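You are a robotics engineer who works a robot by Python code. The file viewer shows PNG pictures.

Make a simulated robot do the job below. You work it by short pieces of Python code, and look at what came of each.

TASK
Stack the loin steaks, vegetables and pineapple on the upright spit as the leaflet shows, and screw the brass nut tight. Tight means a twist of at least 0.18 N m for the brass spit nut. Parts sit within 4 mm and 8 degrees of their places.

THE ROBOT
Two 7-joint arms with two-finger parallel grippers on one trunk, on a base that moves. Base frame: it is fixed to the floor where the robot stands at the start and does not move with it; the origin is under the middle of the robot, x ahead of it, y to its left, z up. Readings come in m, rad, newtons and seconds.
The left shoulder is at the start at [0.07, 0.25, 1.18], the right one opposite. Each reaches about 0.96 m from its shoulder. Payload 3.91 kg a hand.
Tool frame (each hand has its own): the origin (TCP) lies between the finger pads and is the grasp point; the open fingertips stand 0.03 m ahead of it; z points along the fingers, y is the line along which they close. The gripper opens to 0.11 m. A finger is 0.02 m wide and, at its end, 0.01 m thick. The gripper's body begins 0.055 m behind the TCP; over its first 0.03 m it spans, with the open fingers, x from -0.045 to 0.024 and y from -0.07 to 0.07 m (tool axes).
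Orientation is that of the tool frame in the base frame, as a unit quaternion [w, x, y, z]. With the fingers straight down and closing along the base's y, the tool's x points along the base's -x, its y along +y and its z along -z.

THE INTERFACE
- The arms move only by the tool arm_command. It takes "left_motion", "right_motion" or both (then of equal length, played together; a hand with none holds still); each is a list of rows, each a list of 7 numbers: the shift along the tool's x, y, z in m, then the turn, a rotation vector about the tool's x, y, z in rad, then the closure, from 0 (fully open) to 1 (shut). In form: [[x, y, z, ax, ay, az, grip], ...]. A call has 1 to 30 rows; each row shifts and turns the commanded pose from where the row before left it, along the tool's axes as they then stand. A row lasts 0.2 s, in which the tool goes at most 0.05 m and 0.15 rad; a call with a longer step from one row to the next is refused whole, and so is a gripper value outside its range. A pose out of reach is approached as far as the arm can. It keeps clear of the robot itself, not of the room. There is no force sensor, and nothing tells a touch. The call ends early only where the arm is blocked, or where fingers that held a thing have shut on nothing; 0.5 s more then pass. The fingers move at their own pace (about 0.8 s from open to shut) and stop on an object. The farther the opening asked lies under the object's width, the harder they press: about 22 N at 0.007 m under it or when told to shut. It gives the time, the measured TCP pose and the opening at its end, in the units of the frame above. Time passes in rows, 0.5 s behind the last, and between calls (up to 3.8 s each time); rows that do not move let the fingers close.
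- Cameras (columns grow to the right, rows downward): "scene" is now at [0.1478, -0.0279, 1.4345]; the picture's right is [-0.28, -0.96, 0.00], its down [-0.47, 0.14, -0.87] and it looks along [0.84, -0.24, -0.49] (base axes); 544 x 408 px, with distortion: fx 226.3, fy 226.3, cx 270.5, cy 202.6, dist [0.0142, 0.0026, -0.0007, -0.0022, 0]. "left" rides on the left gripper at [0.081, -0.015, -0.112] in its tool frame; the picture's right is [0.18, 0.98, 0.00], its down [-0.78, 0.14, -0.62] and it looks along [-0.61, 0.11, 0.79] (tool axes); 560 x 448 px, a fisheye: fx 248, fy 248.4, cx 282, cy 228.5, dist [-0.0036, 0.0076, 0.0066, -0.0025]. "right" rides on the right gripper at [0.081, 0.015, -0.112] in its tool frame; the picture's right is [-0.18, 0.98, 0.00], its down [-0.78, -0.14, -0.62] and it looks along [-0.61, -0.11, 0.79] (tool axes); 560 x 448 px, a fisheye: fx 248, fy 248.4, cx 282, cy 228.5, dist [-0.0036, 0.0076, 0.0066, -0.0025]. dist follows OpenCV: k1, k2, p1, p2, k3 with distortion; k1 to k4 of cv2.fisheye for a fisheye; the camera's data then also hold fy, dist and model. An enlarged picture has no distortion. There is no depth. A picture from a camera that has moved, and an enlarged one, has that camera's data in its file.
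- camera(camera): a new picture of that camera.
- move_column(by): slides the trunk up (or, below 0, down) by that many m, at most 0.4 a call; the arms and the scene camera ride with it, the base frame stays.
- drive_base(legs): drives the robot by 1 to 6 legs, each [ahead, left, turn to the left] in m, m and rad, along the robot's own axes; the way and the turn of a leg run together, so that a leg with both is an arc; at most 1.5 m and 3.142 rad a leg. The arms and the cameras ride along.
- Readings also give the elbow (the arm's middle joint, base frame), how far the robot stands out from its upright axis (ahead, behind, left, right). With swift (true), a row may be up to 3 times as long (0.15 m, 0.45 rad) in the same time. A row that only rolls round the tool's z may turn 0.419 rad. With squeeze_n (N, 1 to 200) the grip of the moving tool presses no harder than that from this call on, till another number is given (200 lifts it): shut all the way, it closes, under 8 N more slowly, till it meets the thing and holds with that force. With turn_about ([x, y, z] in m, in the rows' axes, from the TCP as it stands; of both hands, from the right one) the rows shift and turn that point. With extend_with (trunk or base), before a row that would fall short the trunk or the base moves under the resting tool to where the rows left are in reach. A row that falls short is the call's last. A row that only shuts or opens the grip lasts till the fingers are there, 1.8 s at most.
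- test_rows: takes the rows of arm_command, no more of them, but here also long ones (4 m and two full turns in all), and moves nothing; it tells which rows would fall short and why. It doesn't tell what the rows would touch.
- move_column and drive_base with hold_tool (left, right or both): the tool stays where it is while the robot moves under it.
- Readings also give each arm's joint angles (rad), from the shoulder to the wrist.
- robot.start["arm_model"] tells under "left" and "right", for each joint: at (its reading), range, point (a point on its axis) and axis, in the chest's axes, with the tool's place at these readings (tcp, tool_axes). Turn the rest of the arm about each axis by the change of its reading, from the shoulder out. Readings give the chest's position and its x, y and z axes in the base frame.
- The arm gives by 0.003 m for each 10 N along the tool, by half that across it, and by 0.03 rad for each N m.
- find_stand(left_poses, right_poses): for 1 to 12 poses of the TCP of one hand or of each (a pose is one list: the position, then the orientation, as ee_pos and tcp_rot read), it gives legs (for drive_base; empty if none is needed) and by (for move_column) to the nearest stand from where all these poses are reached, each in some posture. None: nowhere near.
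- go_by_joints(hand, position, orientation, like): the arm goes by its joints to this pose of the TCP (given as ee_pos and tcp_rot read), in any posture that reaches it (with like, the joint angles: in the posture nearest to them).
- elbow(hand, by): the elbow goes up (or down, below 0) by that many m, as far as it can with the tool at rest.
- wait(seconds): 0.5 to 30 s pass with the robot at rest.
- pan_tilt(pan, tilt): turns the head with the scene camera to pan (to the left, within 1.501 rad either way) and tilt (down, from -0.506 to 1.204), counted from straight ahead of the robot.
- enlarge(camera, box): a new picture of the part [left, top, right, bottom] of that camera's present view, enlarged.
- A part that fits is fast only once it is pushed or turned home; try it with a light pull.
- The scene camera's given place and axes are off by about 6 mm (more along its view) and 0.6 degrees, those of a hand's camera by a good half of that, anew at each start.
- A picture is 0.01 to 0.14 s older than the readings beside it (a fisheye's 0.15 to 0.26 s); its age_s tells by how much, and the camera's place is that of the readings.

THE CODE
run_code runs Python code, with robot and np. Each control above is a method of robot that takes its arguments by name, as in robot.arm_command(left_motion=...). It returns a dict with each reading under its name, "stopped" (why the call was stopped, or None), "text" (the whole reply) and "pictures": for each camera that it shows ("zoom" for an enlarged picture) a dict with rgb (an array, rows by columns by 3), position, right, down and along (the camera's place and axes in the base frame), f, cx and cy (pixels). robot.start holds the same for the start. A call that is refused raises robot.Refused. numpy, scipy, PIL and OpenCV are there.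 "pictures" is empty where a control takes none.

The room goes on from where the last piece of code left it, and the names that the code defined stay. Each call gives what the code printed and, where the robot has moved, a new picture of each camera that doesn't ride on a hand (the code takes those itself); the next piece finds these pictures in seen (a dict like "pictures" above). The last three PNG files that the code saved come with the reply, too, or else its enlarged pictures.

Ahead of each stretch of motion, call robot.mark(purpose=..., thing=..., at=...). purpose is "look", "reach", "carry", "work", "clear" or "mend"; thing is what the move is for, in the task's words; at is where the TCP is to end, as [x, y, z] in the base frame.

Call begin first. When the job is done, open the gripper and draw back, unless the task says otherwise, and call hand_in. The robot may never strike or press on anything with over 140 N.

Request:
begin()

```text
The code runs in /workdir/runs/start0.
clock: 0.0
left_ee_pos: [0.6447, 0.1701, 1.1026]
left_tcp_rot: [0.0, 0.001, 1.0, 0.001]
left_grip_width: 0.1099
left_joint angles: [1.433, 0.506, -1.047, 1.513, 1.407, -2.012, 0.939]
left_elbow: [0.4243, 0.4277, 1.142]
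right_ee_pos: [0.468, -0.3377, 1.1005]
right_tcp_rot: [0.0, -0.001, 1.0, 0.0]
right_grip_width: 0.1098
right_joint angles: [1.264, 1.105, -0.864, 2.1, -1.473, 2.009, -2.176]
right_elbow: [0.2589, -0.6029, 1.1322]
trunk travel left (down, up): [-0.615, 0.325]
robot x, y, heading: [-0.0057, -0.0019, 0.001]
stands out: [0.702, 0.29, 0.514, 0.685]
chest position: [0.0042, -0.0012, 1.1788]
chest axes: [[1.0, 0.0, -0.0039], [0.0, 1.0, 0.0008], [0.0039, -0.0008, 1.0]]
head pan, tilt: [-0.283, 0.503]
at 0 s; pictures: scene
```

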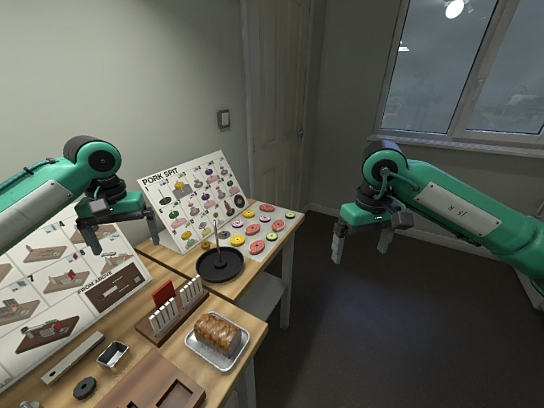

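```python
from PIL import Image
print(robot.start.keys())
print(robot.start['text'] if 'text' in robot.start else '')
print(robot.start['arm_model'])
r=robot.enlarge(camera='scene',box=[130,140,260,260])
print(r['pictures']['zoom'].keys(), r['pictures']['zoom']['rgb'].shape)
Image.fromarray(r['pictures']['zoom']['rgb']).save('a.png')
r=robot.enlarge(camera='scene',box=[180,190,310,290])
Image.fromarray(r['pictures']['zoom']['rgb']).save('b.png')
```

```text
dict_keys(['stopped', 'text', 'clock', 'left_ee_pos', 'left_tcp_rot', 'left_grip_width', 'left_joint angles', 'left_elbow', 'right_ee_pos', 'right_tcp_rot', 'right_grip_width', 'right_joint angles', 'right_elbow', 'trunk travel left (down, up)', 'robot x, y, heading', 'stands out', 'chest position', 'chest axes', 'head pan, tilt', 'pictures', 'arm_model'])
clock: 0.0
left_ee_pos: [0.6447, 0.1701, 1.1026]
left_tcp_rot: [0.0, 0.001, 1.0, 0.001]
left_grip_width: 0.1099
left_joint angles: [1.433, 0.506, -1.047, 1.513, 1.407, -2.012, 0.939]
left_elbow: [0.4243, 0.4277, 1.142]
right_ee_pos: [0.468, -0.3377, 1.1005]
right_tcp_rot: [0.0, -0.001, 1.0, 0.0]
right_grip_width: 0.1098
right_joint angles: [1.264, 1.105, -0.864, 2.1, -1.473, 2.009, -2.176]
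right_elbow: [0.2589, -0.6029, 1.1322]
trunk travel left (down, up): [-0.615, 0.325]
robot x, y, heading: [-0.0057, -0.0019, 0.001]
stands out: [0.702, 0.29, 0.514, 0.685]
chest position: [0.0042, -0.0012, 1.1788]
chest axes: [[1.0, 0.0, -0.0039], [0.0, 1.0, 0.0008], [0.0039, -0.0008, 1.0]]
head pan, tilt: [-0.283, 0.503]
{'left': {'at': [1.43204, 0.50615, -1.04772, 1.51407, 1.40674, -2.01306, 0.93899], 'range': [[-1.15192, 2.96706], [-0.40143, 2.56563], [-2.56563, 2.56563], [0.03491, 2.51327], [-2.86234, 2.86234], [-2.00713, 2.00713], [-3.00197, 3.00197]], 'point': [[0.0654, 0.1753, 0.0005], [0.0654, 0.2509, 0.0004], [0.1694, 0.3091, -0.0137], [0.4217, 0.4296, -0.038], [0.5014, 0.3539, 0.0103], [0.6352, 0.1706, 0.1189], [0.6355, 0.1705, 0.0639]], 'axis': [[0.0, -1.0, 0.0008], [0.1343, 0.0008, 0.9909], [-0.8667, -0.4847, 0.1179], [0.1236, -0.4376, -0.8906], [-0.5316, 0.7287, -0.4318], [-0.8065, -0.5913, -0.0049], [-0.0065, 0.0006, 1.0]], 'slides': [False, False, False, False, False, False, False], 'tcp': [0.6364, 0.1704, -0.071], 'tool_axes': [[-1.0, -0.0007, -0.0065], [-0.0007, 1.0, -0.0006], [0.0065, -0.0006, -1.0]]}, 'right': {'at': [1.26309, 1.10479, -0.86324, 2.09893, -1.47306, 2.00957, -2.17573], 'range': [[-1.15192, 2.96706], [-0.40143, 2.56563], [-2.56563, 2.56563], [0.03491, 2.51327], [-2.86234, 2.86234], [-2.00713, 2.00713], [-3.00197, 3.00197]], 'point': [[0.0654, -0.1735, 0.0007], [0.0654, -0.2491, 0.0008], [0.1168, -0.3563, -0.0153], [0.2537, -0.5997, -0.0444], [0.3302, -0.5234, 0.0081], [0.4588, -0.3358, 0.1157], [0.4592, -0.3359, 0.0607]], 'axis': [[0.0, -1.0, 0.0008], [-0.2991, -0.0007, -0.9542], [0.4287, -0.8935, -0.1337], [-0.3268, -0.2913, 0.8991], [0.5115, 0.7454, 0.4275], [-0.8228, 0.5682, -0.0064], [0.0069, -0.0012, -1.0]], 'slides': [False, False,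 False, False, False, False, False], 'tcp': [0.4602, -0.3361, -0.0743], 'tool_axes': [[-1.0, -0.0006, -0.0069], [-0.0006, 1.0, -0.0012], [0.0069, -0.0012, -1.0]]}}
dict_keys(['position', 'right', 'down', 'along', 'f', 'cx', 'cy', 'age_s', 'rgb']) (410, 544, 3)
at 0 s; pictures: a.png, b.png
```

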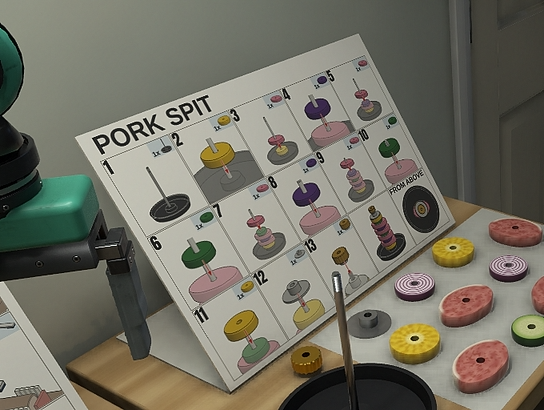

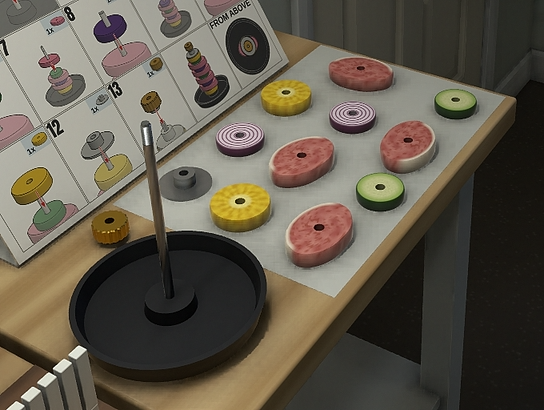

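```python
def zoom(cam,box,name,scale=2):
    r=robot.enlarge(camera=cam,box=box)
    p=r['pictures']['zoom']
    im=Image.fromarray(p['rgb'])
    im=im.resize((im.width*scale,im.height*scale),Image.LANCZOS)
    im.save(name)
    return p
zoom('scene',[140,160,204,208],'a.png')
zoom('scene',[180,150,244,198],'b.png')
zoom('scene',[152,196,216,254],'c.png')
```

```text
at 0 s; pictures: a.png, b.png, c.png
```

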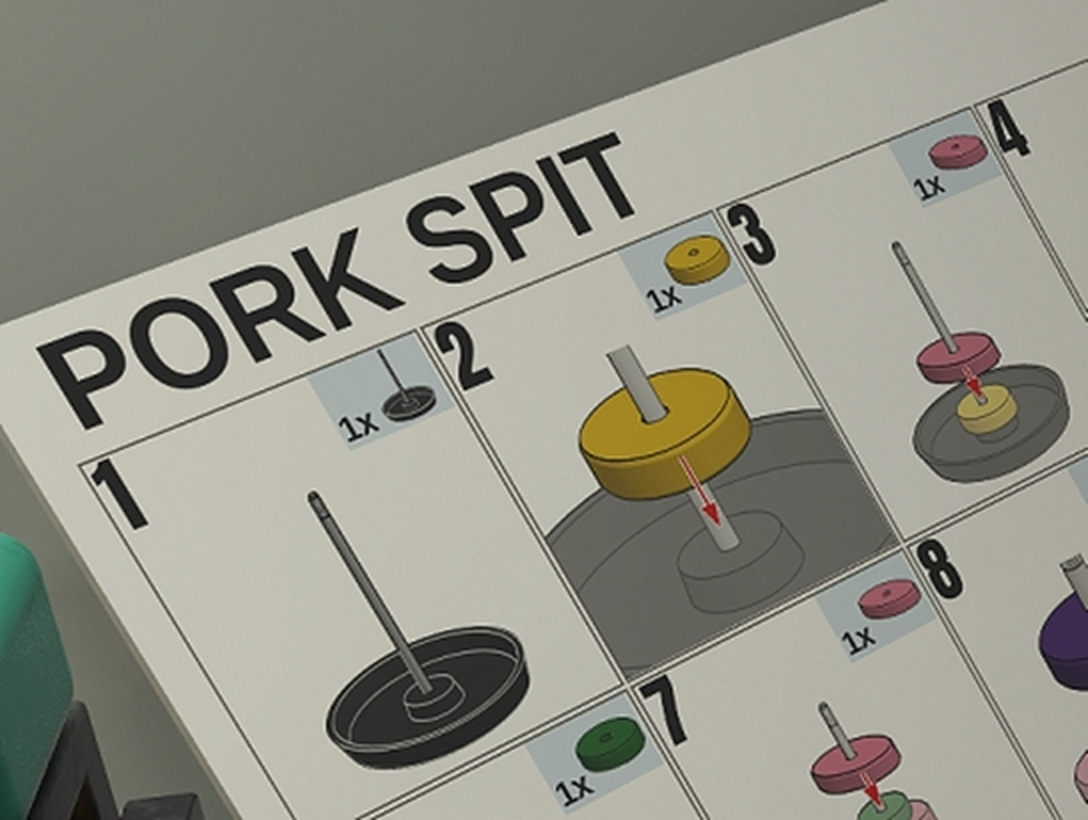

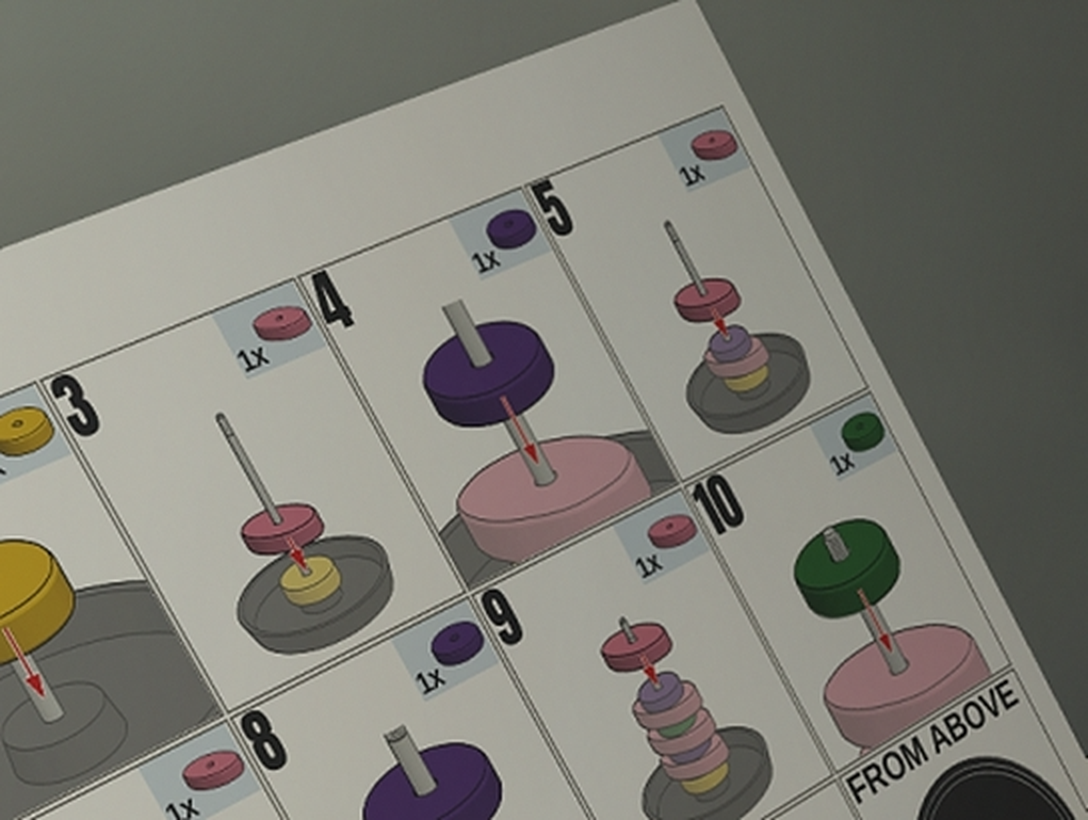

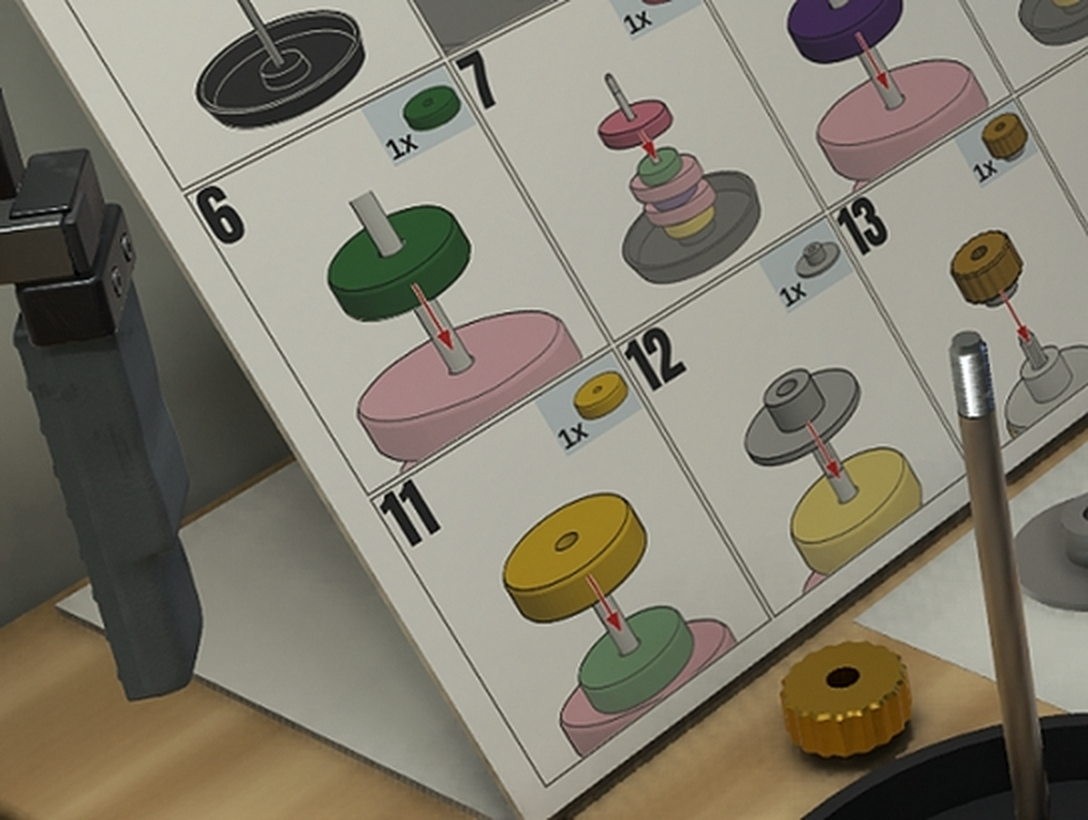

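```python
zoom('scene',[205,180,255,218],'a.png')
zoom('scene',[220,195,300,255],'b.png')
zoom('scene',[188,214,258,286],'c.png')
```

```text
at 0 s; pictures: a.png, b.png, c.png
```

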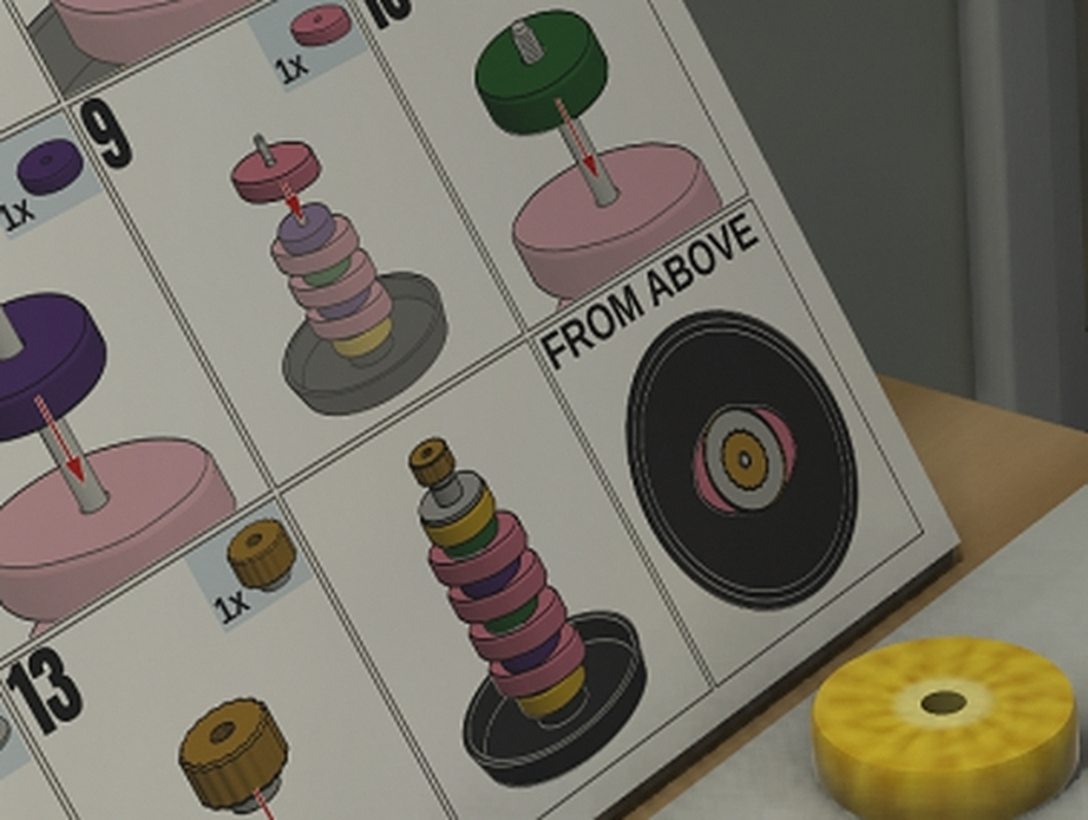

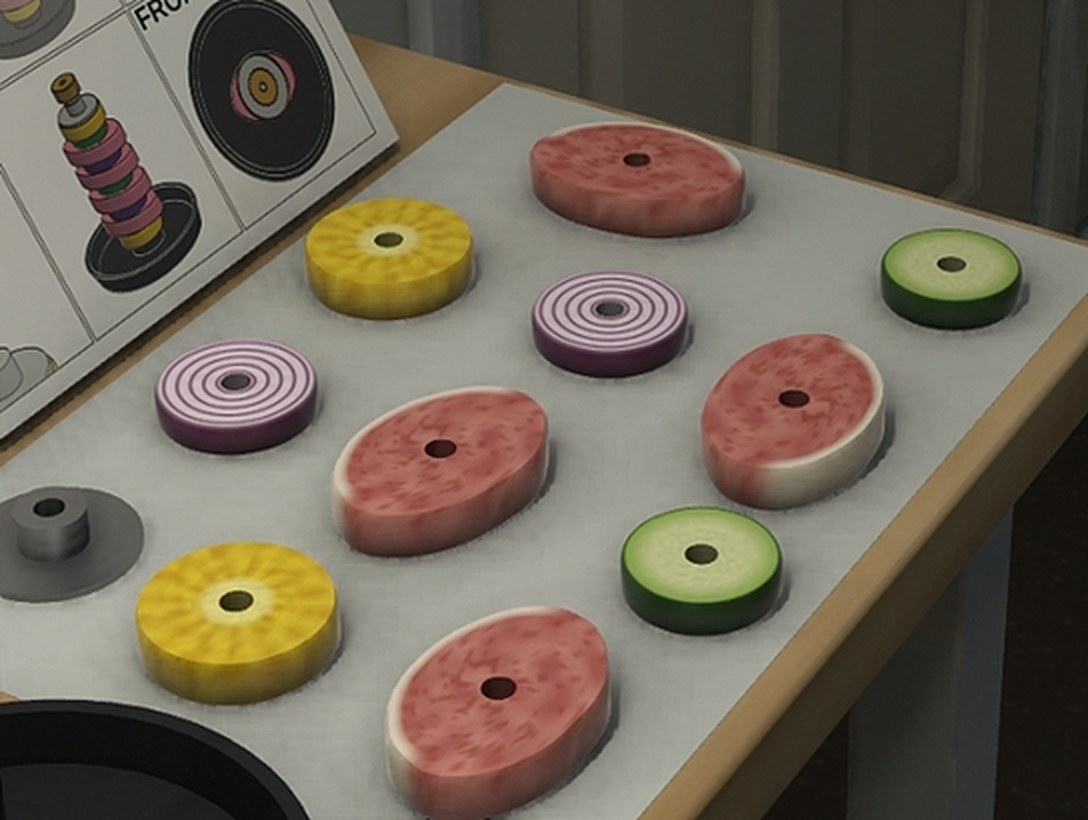

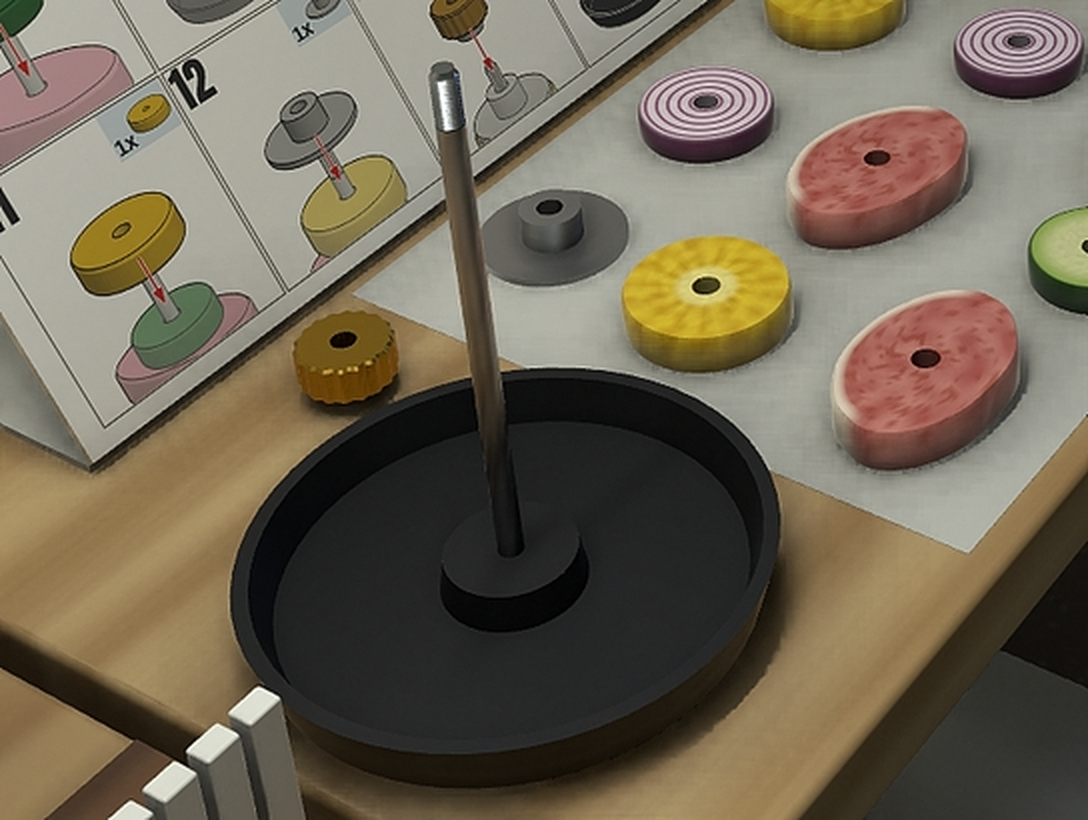

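```python
import cv2
def pic(cam,name=None,scale=2):
    r=robot.camera(camera=cam)
    p=r['pictures'][cam]
    if name:
        im=Image.fromarray(p['rgb']); im=im.resize((im.width*scale,im.height*scale),Image.LANCZOS); im.save(name)
    return p
pL0=pic('left','a.png'); pR0=pic('right','b.png'); pS0=pic('scene','c.png')
for p in (pL0,pR0,pS0): print({k:v for k,v in p.items() if k!='rgb'})
```

```text
{'position': array([0.5646, 0.1521, 1.2151]), 'right': array([-1.791e-01,  9.839e-01,  4.000e-04]), 'down': array([0.7757, 0.1409, 0.6152]), 'along': array([ 0.6052,  0.1105, -0.7884]), 'f': 248.0, 'cx': 282.0, 'cy': 228.5, 'fy': 248.4, 'dist': array([-0.0036,  0.0076,  0.0066, -0.0025]), 'model': 'fisheye', 'age_s': 0.216}
{'position': array([ 0.3869, -0.3235,  1.2128]), 'right': array([ 1.773e-01,  9.842e-01, -4.000e-04]), 'down': array([ 0.7761, -0.1395,  0.615 ]), 'along': array([ 0.6052, -0.1094, -0.7885]), 'f': 248.0, 'cx': 282.0, 'cy': 228.5, 'fy': 248.4, 'dist': array([-0.0036,  0.0076,  0.0066, -0.0025]), 'model': 'fisheye', 'age_s': 0.187}
{'position': array([ 0.1478, -0.0279,  1.4345]), 'right': array([-2.789e-01, -9.603e-01,  4.000e-04]), 'down': array([-0.4663,  0.1351, -0.8743]), 'along': array([ 0.8395, -0.244 , -0.4855]), 'f': 226.3, 'cx': 270.5, 'cy': 202.6, 'fy': 226.3, 'dist': array([ 0.0142,  0.0026, -0.0007, -0.0022,  0.    ]), 'model': 'radial', 'age_s': 0.122}
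at 0 s; pictures: a.png, b.png, c.png
```

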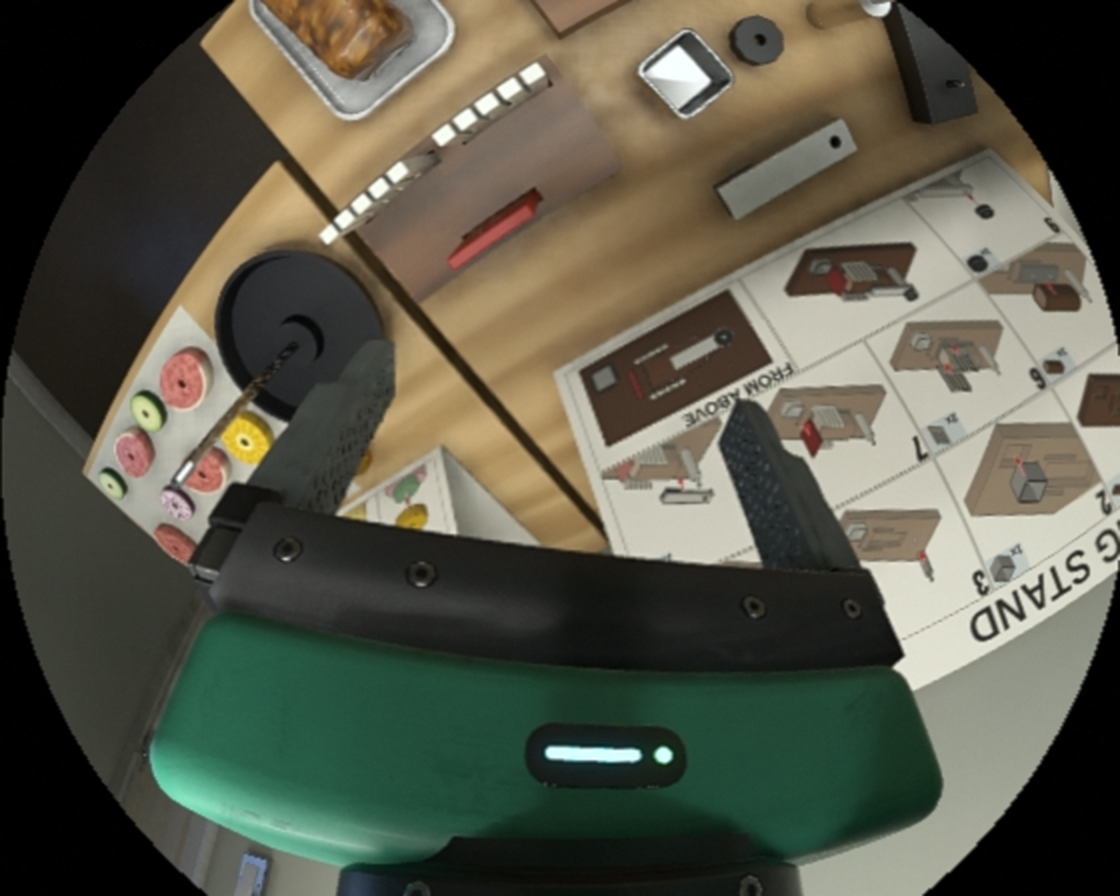

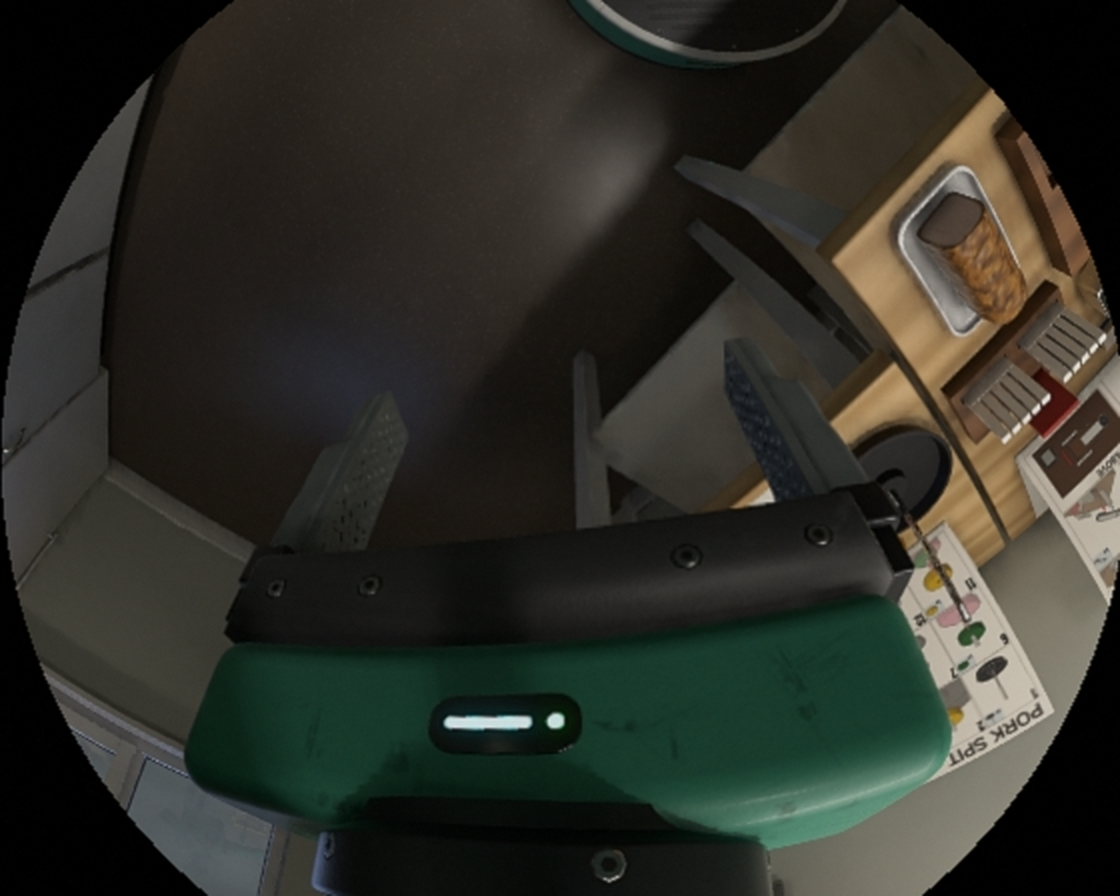

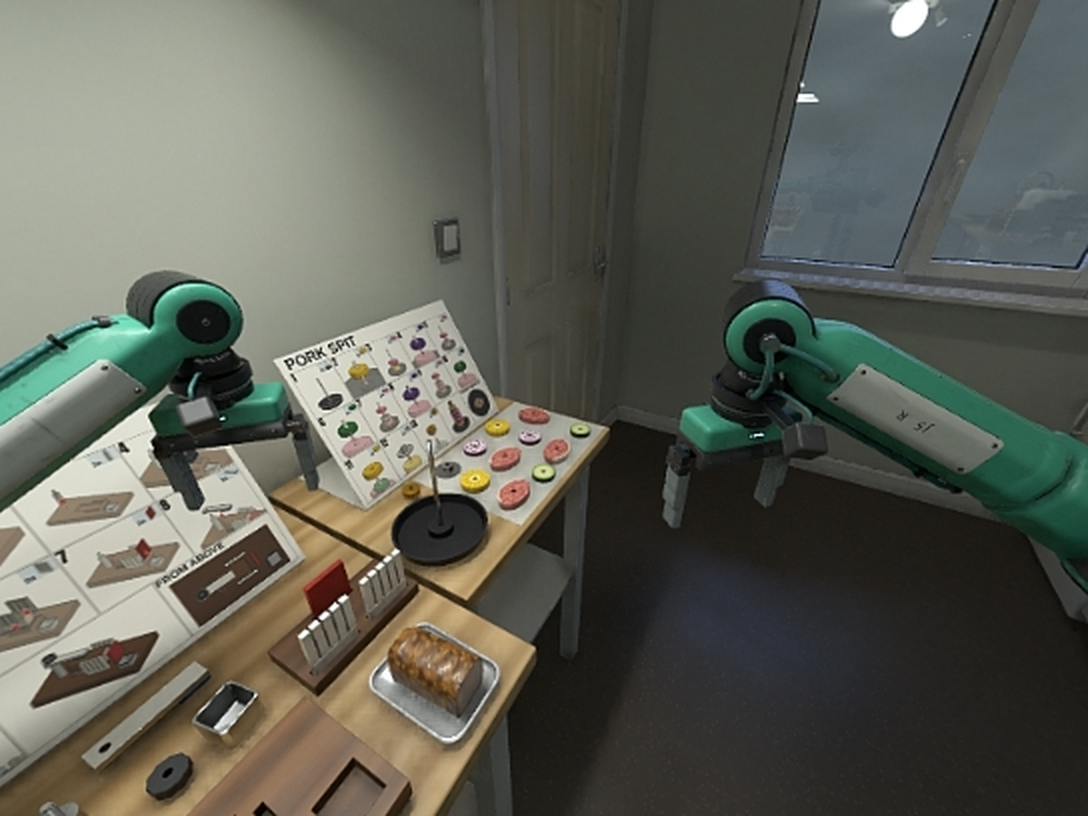

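```python
from scipy.spatial.transform import Rotation as Rot
from scipy.optimize import least_squares
np.set_printoptions(precision=4,suppress=True,linewidth=160)
def camR(p): return np.stack([p['right'],p['down'],p['along']],1)
def KK(p): return np.array([[p['f'],0,p['cx']],[0,p.get('fy',p['f']),p['cy']],[0,0,1.]])
def rays(p,uv):
    uv=np.asarray(uv,float).reshape(-1,1,2)
    m=p.get('model')
    if m=='fisheye':
        x=(uv[:,0,0]-p['cx'])/p['f']; y=(uv[:,0,1]-p['cy'])/p['fy']
        td=np.hypot(x,y); t=td.copy(); k=p['dist']
        for _ in range(20):
            f=t*(1+k[0]*t**2+k[1]*t**4+k[2]*t**6+k[3]*t**8)-td
            t-=f/(1+3*k[0]*t**2+5*k[1]*t**4+7*k[2]*t**6+9*k[3]*t**8)
        s=np.sin(t)/np.maximum(td,1e-9)
        d=np.stack([x*s,y*s,np.cos(t)],1)
    else:
        n=cv2.undistortPoints(uv,KK(p),np.asarray(p['dist']) if m=='radial' else None).reshape(-1,2)
        d=np.c_[n,np.ones(len(n))]
    d=d@camR(p).T
    return d/np.linalg.norm(d,axis=1,keepdims=True)
def ray(p,u,v): return rays(p,[[u,v]])[0]
def proj(p,X):
    X=np.asarray(X,float).reshape(-1,3)
    c=np.linalg.solve(camR(p),(X-p['position']).T).T
    m=p.get('model')
    if m=='fisheye':
        r=np.hypot(c[:,0],c[:,1]); t=np.arctan2(r,c[:,2]); k=p['dist']
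        td=t*(1+k[0]*t**2+k[1]*t**4+k[2]*t**6+k[3]*t**8)
        return np.stack([p['cx']+p['f']*td*c[:,0]/r,p['cy']+p['fy']*td*c[:,1]/r],1)
    o,_=cv2.projectPoints(c.reshape(-1,1,3),np.zeros(3),np.zeros(3),KK(p),np.asarray(p['dist']) if m=='radial' else None)
    return o.reshape(-1,2)
def onz(p,u,v,z):
    d=ray(p,u,v); return p['position']+d*(z-p['position'][2])/d[2]
def tri(obs):
    A=np.zeros((3,3)); b=np.zeros(3); L=[]
    for p,u,v in obs:
        d=ray(p,u,v); M=np.eye(3)-np.outer(d,d); A+=M; b+=M@p['position']; L.append((M,p['position']))
    X=np.linalg.solve(A,b)
    return X,[round(float(np.linalg.norm(M@(X-o))),4) for M,o in L]
def h(u,v,s=2): return ((u+0.5)/s-0.5,(v+0.5)/s-0.5)
print('tip',tri([(pL0,*h(178,480)),(pS0,*h(430,441)),(pR0,*h(967,620))]))
print('foot',tri([(pL0,*h(295,345)),(pS0,*h(440,527))]))
print('steak',tri([(pL0,*h(182,384)),(pS0,*h(514,491))]))
print('pine',tri([(pL0,*h(246,439)),(pS0,*h(475,479))]))
print('zuc far',tri([(pL0,*h(111,485)),(pS0,*h(580,428))]))
print('corner t1',tri([(pL0,*h(203,45)),(pS0,*h(535,648)),(pR0,*h(833,259))]))
print('corner t2',tri([(pL0,*h(279,162)),(pS0,*h(468,602)),(pR0,*h(892,361))]))
print('corner t2 far',tri([(pL0,*h(83,470)),(pS0,*h(609,428))]))
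print('leaflet corner',tri([(pL0,*h(442,447)),(pS0,*h(365,509)),(pR0,*h(945,521))]))
print('leaflet top left',tri([(pS0,*h(274,360)),(pR0,*h(1054,712))]))
```

```text
tip (array([ 0.7477, -0.0314,  1.0511]), [0.0037, 0.0056, 0.0036])
foot (array([ 0.7361, -0.0249,  0.8942]), [0.0038, 0.0038])
steak (array([ 0.7915, -0.1623,  0.8908]), [0.0007, 0.0007])
pine (array([ 0.8442, -0.0982,  0.892 ]), [0.0, 0.0])
zuc far (array([ 0.9629, -0.3561,  0.8885]), [0.0021, 0.0021])
corner t1 (array([ 0.5041, -0.1281,  0.8604]), [0.0025, 0.005, 0.0037])
corner t2 (array([ 0.6034, -0.0533,  0.8575]), [0.0031, 0.005, 0.0029])
corner t2 far (array([ 0.9632, -0.4287,  0.8757]), [0.0021, 0.0021])
leaflet corner (array([0.8429, 0.0957, 0.8658]), [0.0053, 0.0085, 0.0039])
leaflet top left (array([0.9684, 0.2094, 1.1255]), [0.0025, 0.0025])
at 0 s; pictures: none, as the robot has not moved
```

```python
def Z(cam,box):
    return robot.enlarge(camera=cam,box=[float(b) for b in box])['pictures']['zoom']
zA=Z('scene',[220,195,300,255]); zB=Z('scene',[188,214,258,286]); zC=Z('scene',[170,190,310,305]); zD=Z('scene',[205,180,255,218]); zE=Z('scene',[130,140,260,260])
print({k:v for k,v in zA.items() if k!='rgb'})
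def ortho(p,O,ex,ey,W,H,res):
    us,vs=np.meshgrid(np.arange(int(W/res)),np.arange(int(H/res)))
    X=O+us[...,None]*res*ex+vs[...,None]*res*ey
    c=(X.reshape(-1,3)-p['position'])@np.linalg.inv(camR(p)).T
    if p.get('model') is None:
        uv=np.stack([p['cx']+p['f']*c[:,0]/c[:,2],p['cy']+p.get('fy',p['f'])*c[:,1]/c[:,2]],1)
    else: uv=proj(p,X.reshape(-1,3))
    uv=uv.reshape(us.shape+(2,)).astype(np.float32)
    return cv2.remap(p['rgb'],uv[...,0],uv[...,1],cv2.INTER_CUBIC)
a=np.radians(44); ef=np.array([np.cos(a),np.sin(a),0]); er=np.array([np.sin(a),-np.cos(a),0])
S=np.array([0.745,-0.03,0.885])
O=S-0.2*er+0.3*ef
im=ortho(zC,O,er,-ef,0.7,0.5,0.0007)
Image.fromarray(im).save('a.png')
Image.fromarray(ortho(pS0,S-0.7*er+0.4*ef-[0,0,.015],er,-ef,1.3,0.9,0.0013)).save('b.png')
zoom('scene',[320,135,440,270],'c.png')
```

```text
{'position': array([ 0.1478, -0.0279,  1.4345]), 'right': array([-0.2789, -0.9603,  0.0004]), 'down': array([-0.4663,  0.1351, -0.8743]), 'along': array([ 0.8395, -0.244 , -0.4855]), 'f': 1539.8, 'cx': 342.8, 'cy': 52.4, 'age_s': 0.122}
at 0 s; pictures: a.png, b.png, c.png
```

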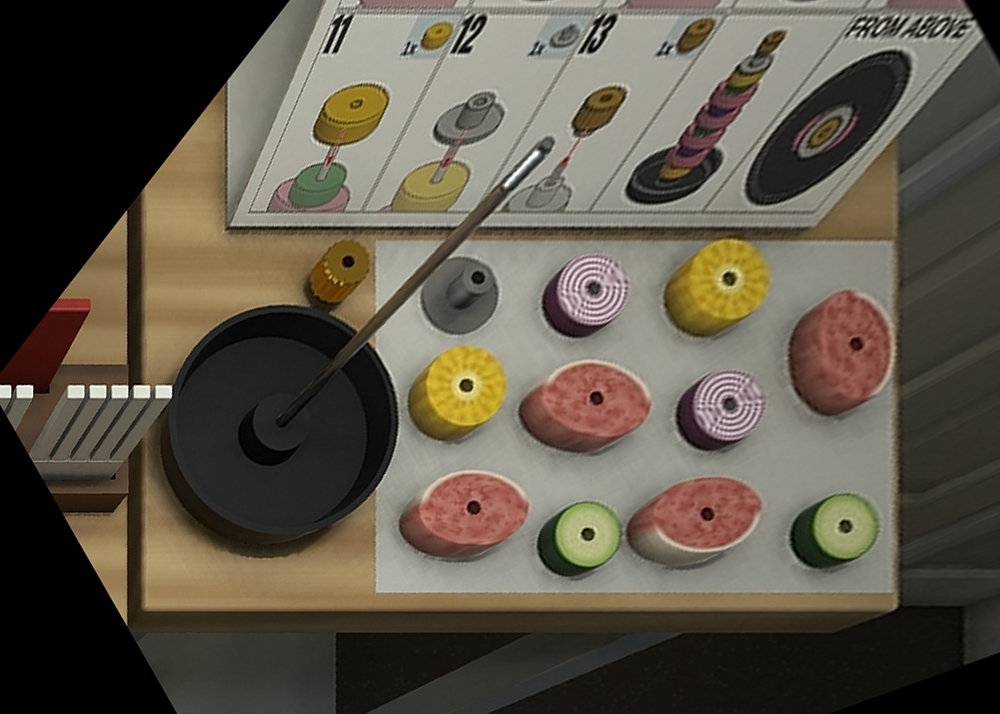

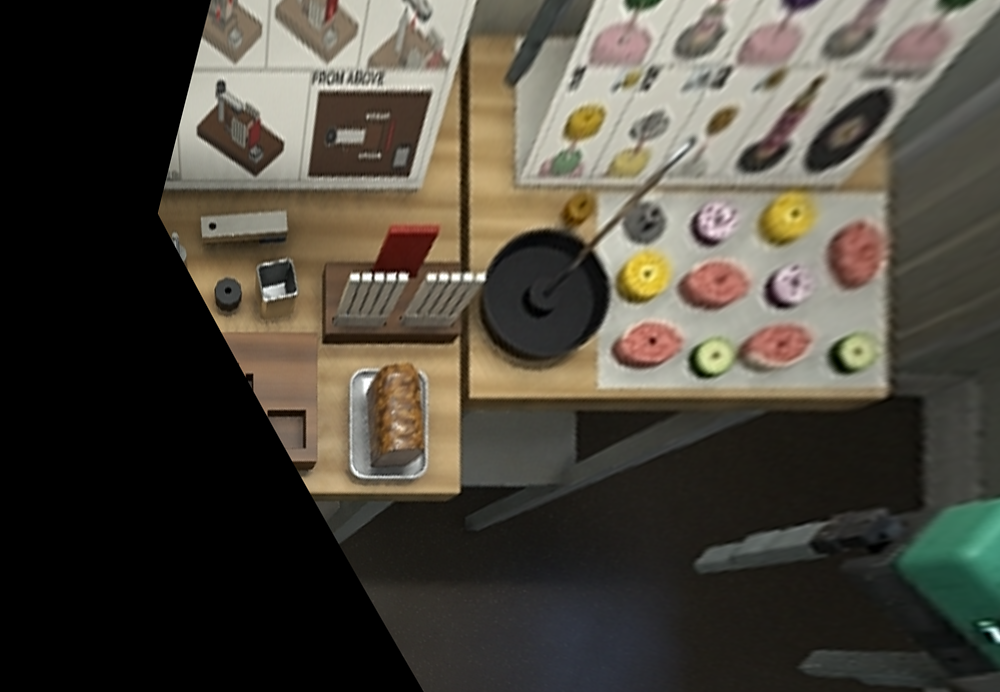

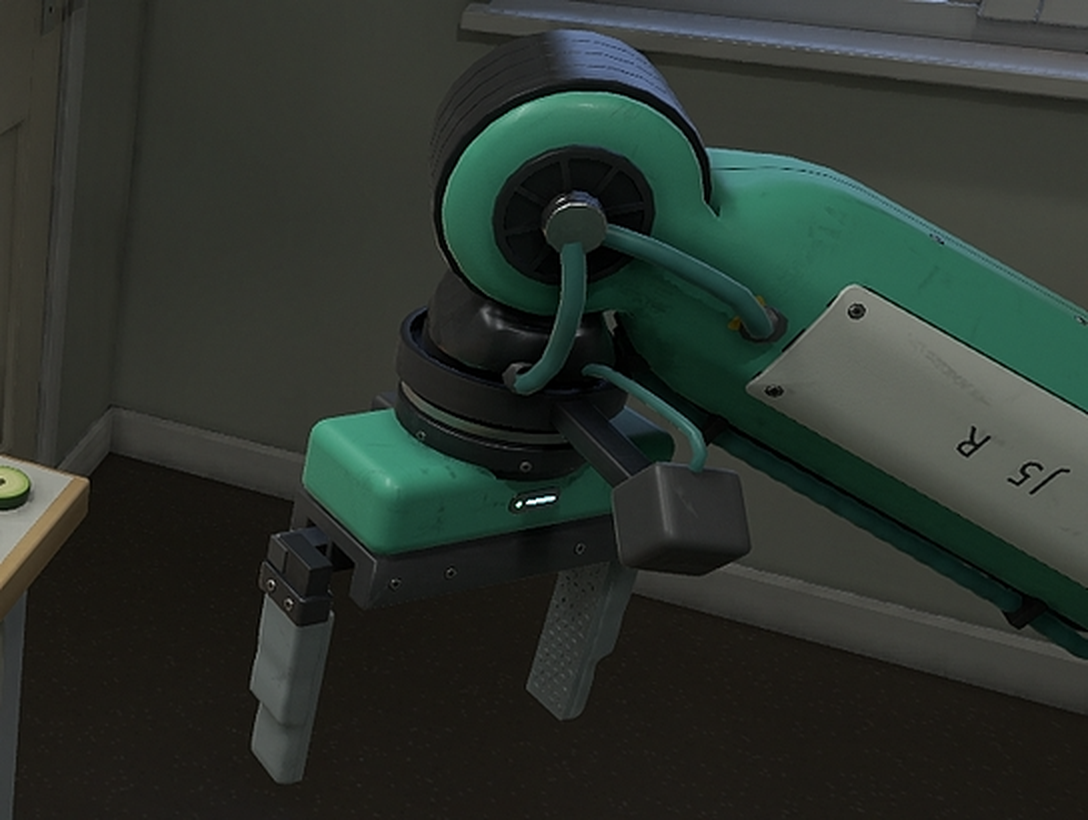

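```python
S0=np.array([0.745,-0.03,0])
def T(r,f,z): return S0+r*er+f*ef+np.array([0,0,z])
def toT(X): X=np.asarray(X)-S0; return np.array([X@er,X@ef,X[2]])
print('room corner',toT(onz(pS0,*h(617,418),0)),'window wall',toT(onz(pS0,*h(900,500),0)))
print('leg1',toT(onz(pR0,*h(676,168),0)),'leg2',toT(onz(pR0,*h(688,228),0)),'leg3',toT(onz(pR0,*h(585,351),0)))
for uv in [(575,12),(620,50),(700,68),(780,55)]: 
    X=onz(pR0,*h(*uv),0.15); print('base',X,np.hypot(*X[:2]))
print('comb top',toT(tri([(pL0,*h(326,237)),(pS0,*h(396,551)),(pR0,*h(1005,437))])[0]))
print('other leaflet corner',toT(tri([(pL0,*h(555,372)),(pS0,*h(305,558)),(pR0,*h(1016,460))])[0]))
AM=robot.start['arm_model']
def fk(side,q,full=False):
    m=AM[side]; R=np.eye(3); t=np.zeros(3); pts=[]
    for i in range(7):
        ax=np.array(m['axis'][i]); ax/=np.linalg.norm(ax); p=np.array(m['point'][i])
        pts.append(R@p+t)
        Ri=Rot.from_rotvec(ax*(q[i]-m['at'][i])).as_matrix()
        t=R@(p-Ri@p)+t; R=R@Ri
    P=R@np.array(m['tcp'])+t; Rt=R@np.array(m['tool_axes']).T
    return (P,Rt,pts) if full else (P,Rt)
def Rz(a): return Rot.from_rotvec([0,0,a]).as_matrix()
def Rtilt(az,tilt=45):
    # az: horizontal pointing direction (deg, base frame); camera on top
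    a=np.radians(az); t=np.radians(tilt); d=np.array([np.cos(a),np.sin(a),0]); u=np.array([0,0,1.])
    z=d*np.sin(t)-u*np.cos(t); x=d*np.cos(t)+u*np.sin(t)
    return np.stack([x,np.cross(z,x),z],1)
def ik(side,P,R,q0,w=0.02):
    rg=np.array(AM[side]['range']); mid=rg.mean(1); hw=(rg[:,1]-rg[:,0])/2
    def f(q):
        p,r=fk(side,q)
        return np.r_[(p-P)*10,Rot.from_matrix(r@R.T).as_rotvec()*3,w*((q-mid)/hw)**3,0.004*(q-q0)]
    s=least_squares(f,np.clip(q0,rg[:,0]+1e-3,rg[:,1]-1e-3),bounds=(rg[:,0],rg[:,1]),max_nfev=60)
    return s.x,np.linalg.norm(s.fun[:6]),np.min(np.minimum(s.x-rg[:,0],rg[:,1]-s.x))
poses=[('spit hi',T(0,0,1.08),Rtilt(134)),('spit lo',T(0,0,.91),Rtilt(134)),('S1',T(.13,-.057,.9),Rtilt(150)),('S3',T(.29,-.06,.9),Rtilt(155)),('Z2',T(.39,-.07,.9),Rtilt(120)),('P2',T(.31,.1,.9),Rtilt(90)),('S4',T(.395,.055,.9),Rtilt(50)),('nut',T(.04,.11,.9),Rtilt(134,0)),('nutspit',T(0,0,1.07),Rtilt(134,0))]
import time
for (r0,f0,hd,up) in [(0.1,-0.56,44,0.1),(0.2,-0.56,60,0.1),(0.2,-0.56,60,0.2),(0.15,-0.56,50,0.15)]:
    C=T(r0,f0,1.179+up); Rc=Rz(np.radians(hd)); print('---',r0,f0,hd,up)
    q=np.array([1.264,1.105,-0.864,2.1,-1.473,1.5,0.])
    for n,P,R in poses:
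        q,e,mg=ik('right',Rc.T@(P-C),Rc.T@R,q); print(n,q.round(2),round(e,3),round(mg,2),toT(Rc@fk('right',q,1)[2][3]+C).round(2))
```

```text
room corner [1.9224 0.369  0.    ] window wall [ 1.8717 -1.073   0.    ]
leg1 [-0.121  -0.1997  0.    ] leg2 [-0.024  -0.0796  0.    ] leg3 [ 0.4031 -0.0764  0.    ]
base [ 0.1448 -0.26    0.15  ] 0.2975897632143872
base [ 0.2385 -0.1881  0.15  ] 0.3037174757081029
base [ 0.2901 -0.0343  0.15  ] 0.2921000821936084
base [0.2626 0.1425 0.15  ] 0.29882826475542323
comb top [-0.1202 -0.0337  0.951 ]
other leaflet corner [-0.1484  0.1523  0.8674]
--- 0.1 -0.56 44 0.1
spit hi [ 1.26  0.37 -1.34  1.68 -1.58  0.97 -0.38] 0.0 0.78 [ 0.48 -0.13  1.17]
spit lo [ 1.02  0.34 -1.43  1.51 -1.66  0.79 -0.6 ] 0.0 0.74 [ 0.46 -0.16  1.08]
S1 [ 0.93  0.62 -1.35  1.69 -1.43  0.98 -1.06] 0.0 0.82 [ 0.57 -0.22  1.08]
S3 [ 0.9   0.9  -1.3   1.67 -1.2   1.14 -1.44] 0.0 0.84 [ 0.65 -0.28  1.12]
Z2 [ 0.65  1.21 -1.13  1.86 -1.26  0.73 -1.1 ] 0.0 0.65 [ 0.72 -0.39  1.16]
P2 [ 0.83  0.83 -1.16  1.62 -1.95  0.65 -0.14] 0.0 0.9 [ 0.63 -0.28  1.1 ]
S4 [ 0.49  0.89 -0.85  1.88 -2.75  0.95  0.84] 0.0 0.11 [ 0.65 -0.36  1.05]
nut [ 1.29 -0.01 -1.63  0.94 -1.77  1.37 -0.6 ] 0.0 0.4 [ 0.33 -0.11  1.17]
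nutspit [ 1.67  0.06 -1.75  1.44 -1.45  1.41 -0.21] 0.0 0.46 [ 0.35 -0.1   1.32]
--- 0.2 -0.56 60 0.1
spit hi [ 1.24  0.51 -1.32  1.77 -1.76  0.92 -0.11] 0.0 0.75 [ 0.5  -0.05  1.17]
spit lo [ 1.01  0.47 -1.41  1.59 -1.87  0.71 -0.28] 0.0 0.87 [ 0.49 -0.08  1.09]
S1 [ 0.85  0.76 -1.31  1.82 -1.6   0.82 -0.78] 0.0 0.69 [ 0.61 -0.13  1.09]
S3 [ 0.69  1.09 -1.16  1.89 -1.3   0.92 -1.23] 0.0 0.62 [ 0.72 -0.2   1.13]
Z2 [ 0.41  1.43 -1.08  2.1  -1.49  0.38 -0.76] 0.0 0.42 [ 0.79 -0.28  1.22]
P2 [ 0.44  0.94 -0.76  1.84 -2.3   0.75  0.18] 0.0 0.56 [ 0.69 -0.23  1.06]
S4 [ 0.43  1.11 -0.92  2.07 -2.86  1.08  1.25] 0.123 0.0 [ 0.73 -0.24  1.11]
nut [ 1.29  0.18 -1.62  1.05 -1.76  1.36 -0.39] 0.0 0.58 [ 0.37 -0.05  1.17]
nutspit [ 1.67  0.19 -1.76  1.46 -1.45  1.41 -0.04] 0.0 0.59 [ 0.36 -0.03  1.32]
--- 0.2 -0.56 60 0.2
spit hi [ 1.07  0.49 -1.34  1.69 -1.86  0.83 -0.21] 0.0 0.82 [ 0.5  -0.07  1.21]
spit lo [ 0.87  0.4  -1.41  1.4  -1.84  0.6  -0.48] 0.0 0.8 [ 0.47 -0.11  1.14]
S1 [ 0.72  0.68 -1.31  1.62 -1.59  0.75 -0.98] 0.0 0.89 [ 0.59 -0.15  1.14]
S3 [ 0.55  0.97 -1.15  1.69 -1.33  0.87 -1.4 ] 0.0 0.82 [ 0.69 -0.21  1.18]
Z2 [ 0.31  1.26 -1.11  1.89 -1.41  0.31 -0.99] 0.0 0.63 [ 0.77 -0.28  1.25]
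P2 [ 0.28  0.77 -0.65  1.64 -2.34  0.64 -0.03] 0.0 0.53 [ 0.65 -0.26  1.1 ]
S4 [-0.13  0.27  0.09  1.85 -2.86  0.95  0.12] 0.358 0.0 [ 0.53 -0.43  1.  ]
nut [ 1.11  0.09 -1.52  0.83 -1.92  1.27 -0.51] 0.0 0.49 [ 0.34 -0.08  1.2 ]
nutspit [ 1.47  0.17 -1.74  1.41 -1.64  1.37 -0.04] 0.0 0.58 [ 0.36 -0.03  1.34]
--- 0.15 -0.56 50 0.15
spit hi [ 1.17  0.39 -1.36  1.67 -1.71  0.9  -0.31] 0.0 0.79 [ 0.49 -0.11  1.19]
spit lo [ 0.95  0.33 -1.44  1.44 -1.74  0.71 -0.56] 0.0 0.73 [ 0.47 -0.14  1.11]
S1 [ 0.83  0.61 -1.34  1.65 -1.52  0.88 -1.02] 0.0 0.87 [ 0.58 -0.19  1.11]
S3 [ 0.75  0.91 -1.24  1.68 -1.28  1.03 -1.41] 0.0 0.84 [ 0.67 -0.25  1.14]
Z2 [ 0.49  1.21 -1.11  1.88 -1.36  0.56 -1.04] 0.0 0.64 [ 0.75 -0.35  1.19]
P2 [ 0.62  0.81 -1.    1.62 -2.15  0.63 -0.05] 0.0 0.71 [ 0.65 -0.26  1.1 ]
S4 [ 0.27  0.82 -0.67  1.86 -2.86  0.96  0.83] 0.104 0.0 [ 0.66 -0.35  1.06]
nut [ 1.2  -0.01 -1.59  0.85 -1.84  1.32 -0.57] 0.0 0.4 [ 0.33 -0.1   1.19]
nutspit [ 1.56  0.07 -1.75  1.4  -1.54  1.39 -0.14] 0.0 0.47 [ 0.36 -0.07  1.32]
at 0 s; pictures: none, as the robot has not moved
```

```python
st=robot.start
def show(r):
    for k in ['stopped','clock','left_ee_pos','left_tcp_rot','left_grip_width','left_joint angles','right_ee_pos','right_tcp_rot','right_grip_width','right_joint angles','right_elbow','robot x, y, heading','chest position']: print(k,r.get(k))
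goal=T(0.17,-0.525,0); x0,y0,h0=st['robot x, y, heading']; dth=np.radians(44)-h0
d=Rz(-h0)@(goal-[x0,y0,0])
leg=Rz(-dth/2)@d*(dth/2)/np.sin(dth/2)
print(leg,dth)
endR=goal+Rz(np.radians(44))@np.array([0.474,-0.336,1.18])
robot.mark(purpose='reach',thing='upright spit and the pineapple',at=endR.tolist())
st=robot.move_column(by=0.08); print(st['stopped'])
st=robot.drive_base(legs=[[float(leg[0]),float(leg[1]),float(dth)]]); print(st['stopped'])
st=robot.pan_tilt(pan=0.08,tilt=0.9)
print(st['text'])
```

```text
[ 0.2686 -0.6782  0.    ] 0.766944870877505
None
None
clock: 6.9
left_ee_pos: [0.8417, 0.0441, 1.1839]
left_tcp_rot: [-0.001, -0.37, 0.929, 0.0]
left_grip_width: 0.1099
left_joint angles: [1.44, 0.508, -1.056, 1.513, 1.415, -2.011, 0.941]
left_elbow: [0.5025, 0.0857, 1.2204]
right_ee_pos: [1.0617, -0.4447, 1.1811]
right_tcp_rot: [-0.002, -0.369, 0.929, 0.001]
right_grip_width: 0.1098
right_joint angles: [1.264, 1.103, -0.859, 2.096, -1.47, 2.014, -2.175]
right_elbow: [1.0876, -0.7798, 1.2127]
trunk travel left (down, up): [-0.693, 0.247]
robot x, y, heading: [0.4862, -0.5215, 0.752]
stands out: [0.702, 0.29, 0.515, 0.685]
chest position: [0.4926, -0.5184, 1.2584]
chest axes: [[0.7268, 0.6869, -0.0039], [-0.6869, 0.7268, 0.0008], [0.0034, 0.0022, 1.0]]
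head pan, tilt: [0.079, 0.901]
at 7 s; pictures: scene
```

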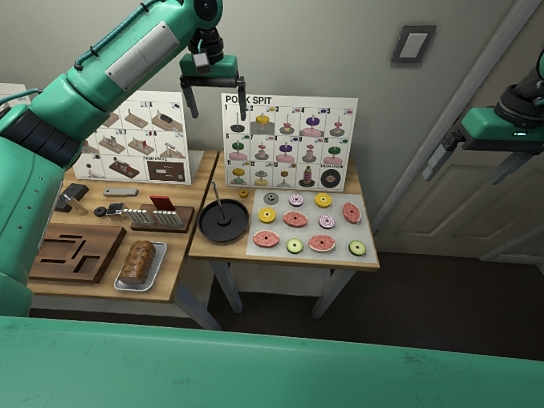

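```python
def save(p,name,scale=2):
    im=Image.fromarray(p['rgb'] if isinstance(p,dict) else p); im=im.resize((int(im.width*scale),int(im.height*scale)),Image.LANCZOS); im.save(name)
s1=Z('scene',[218,100,298,190]); save(s1,'a.png')
s2=Z('scene',[268,132,352,195]); save(s2,'b.png')
s3=Z('scene',[270,102,356,166]); save(s3,'c.png')
```

```text
at 7 s; pictures: a.png, b.png, c.png
```

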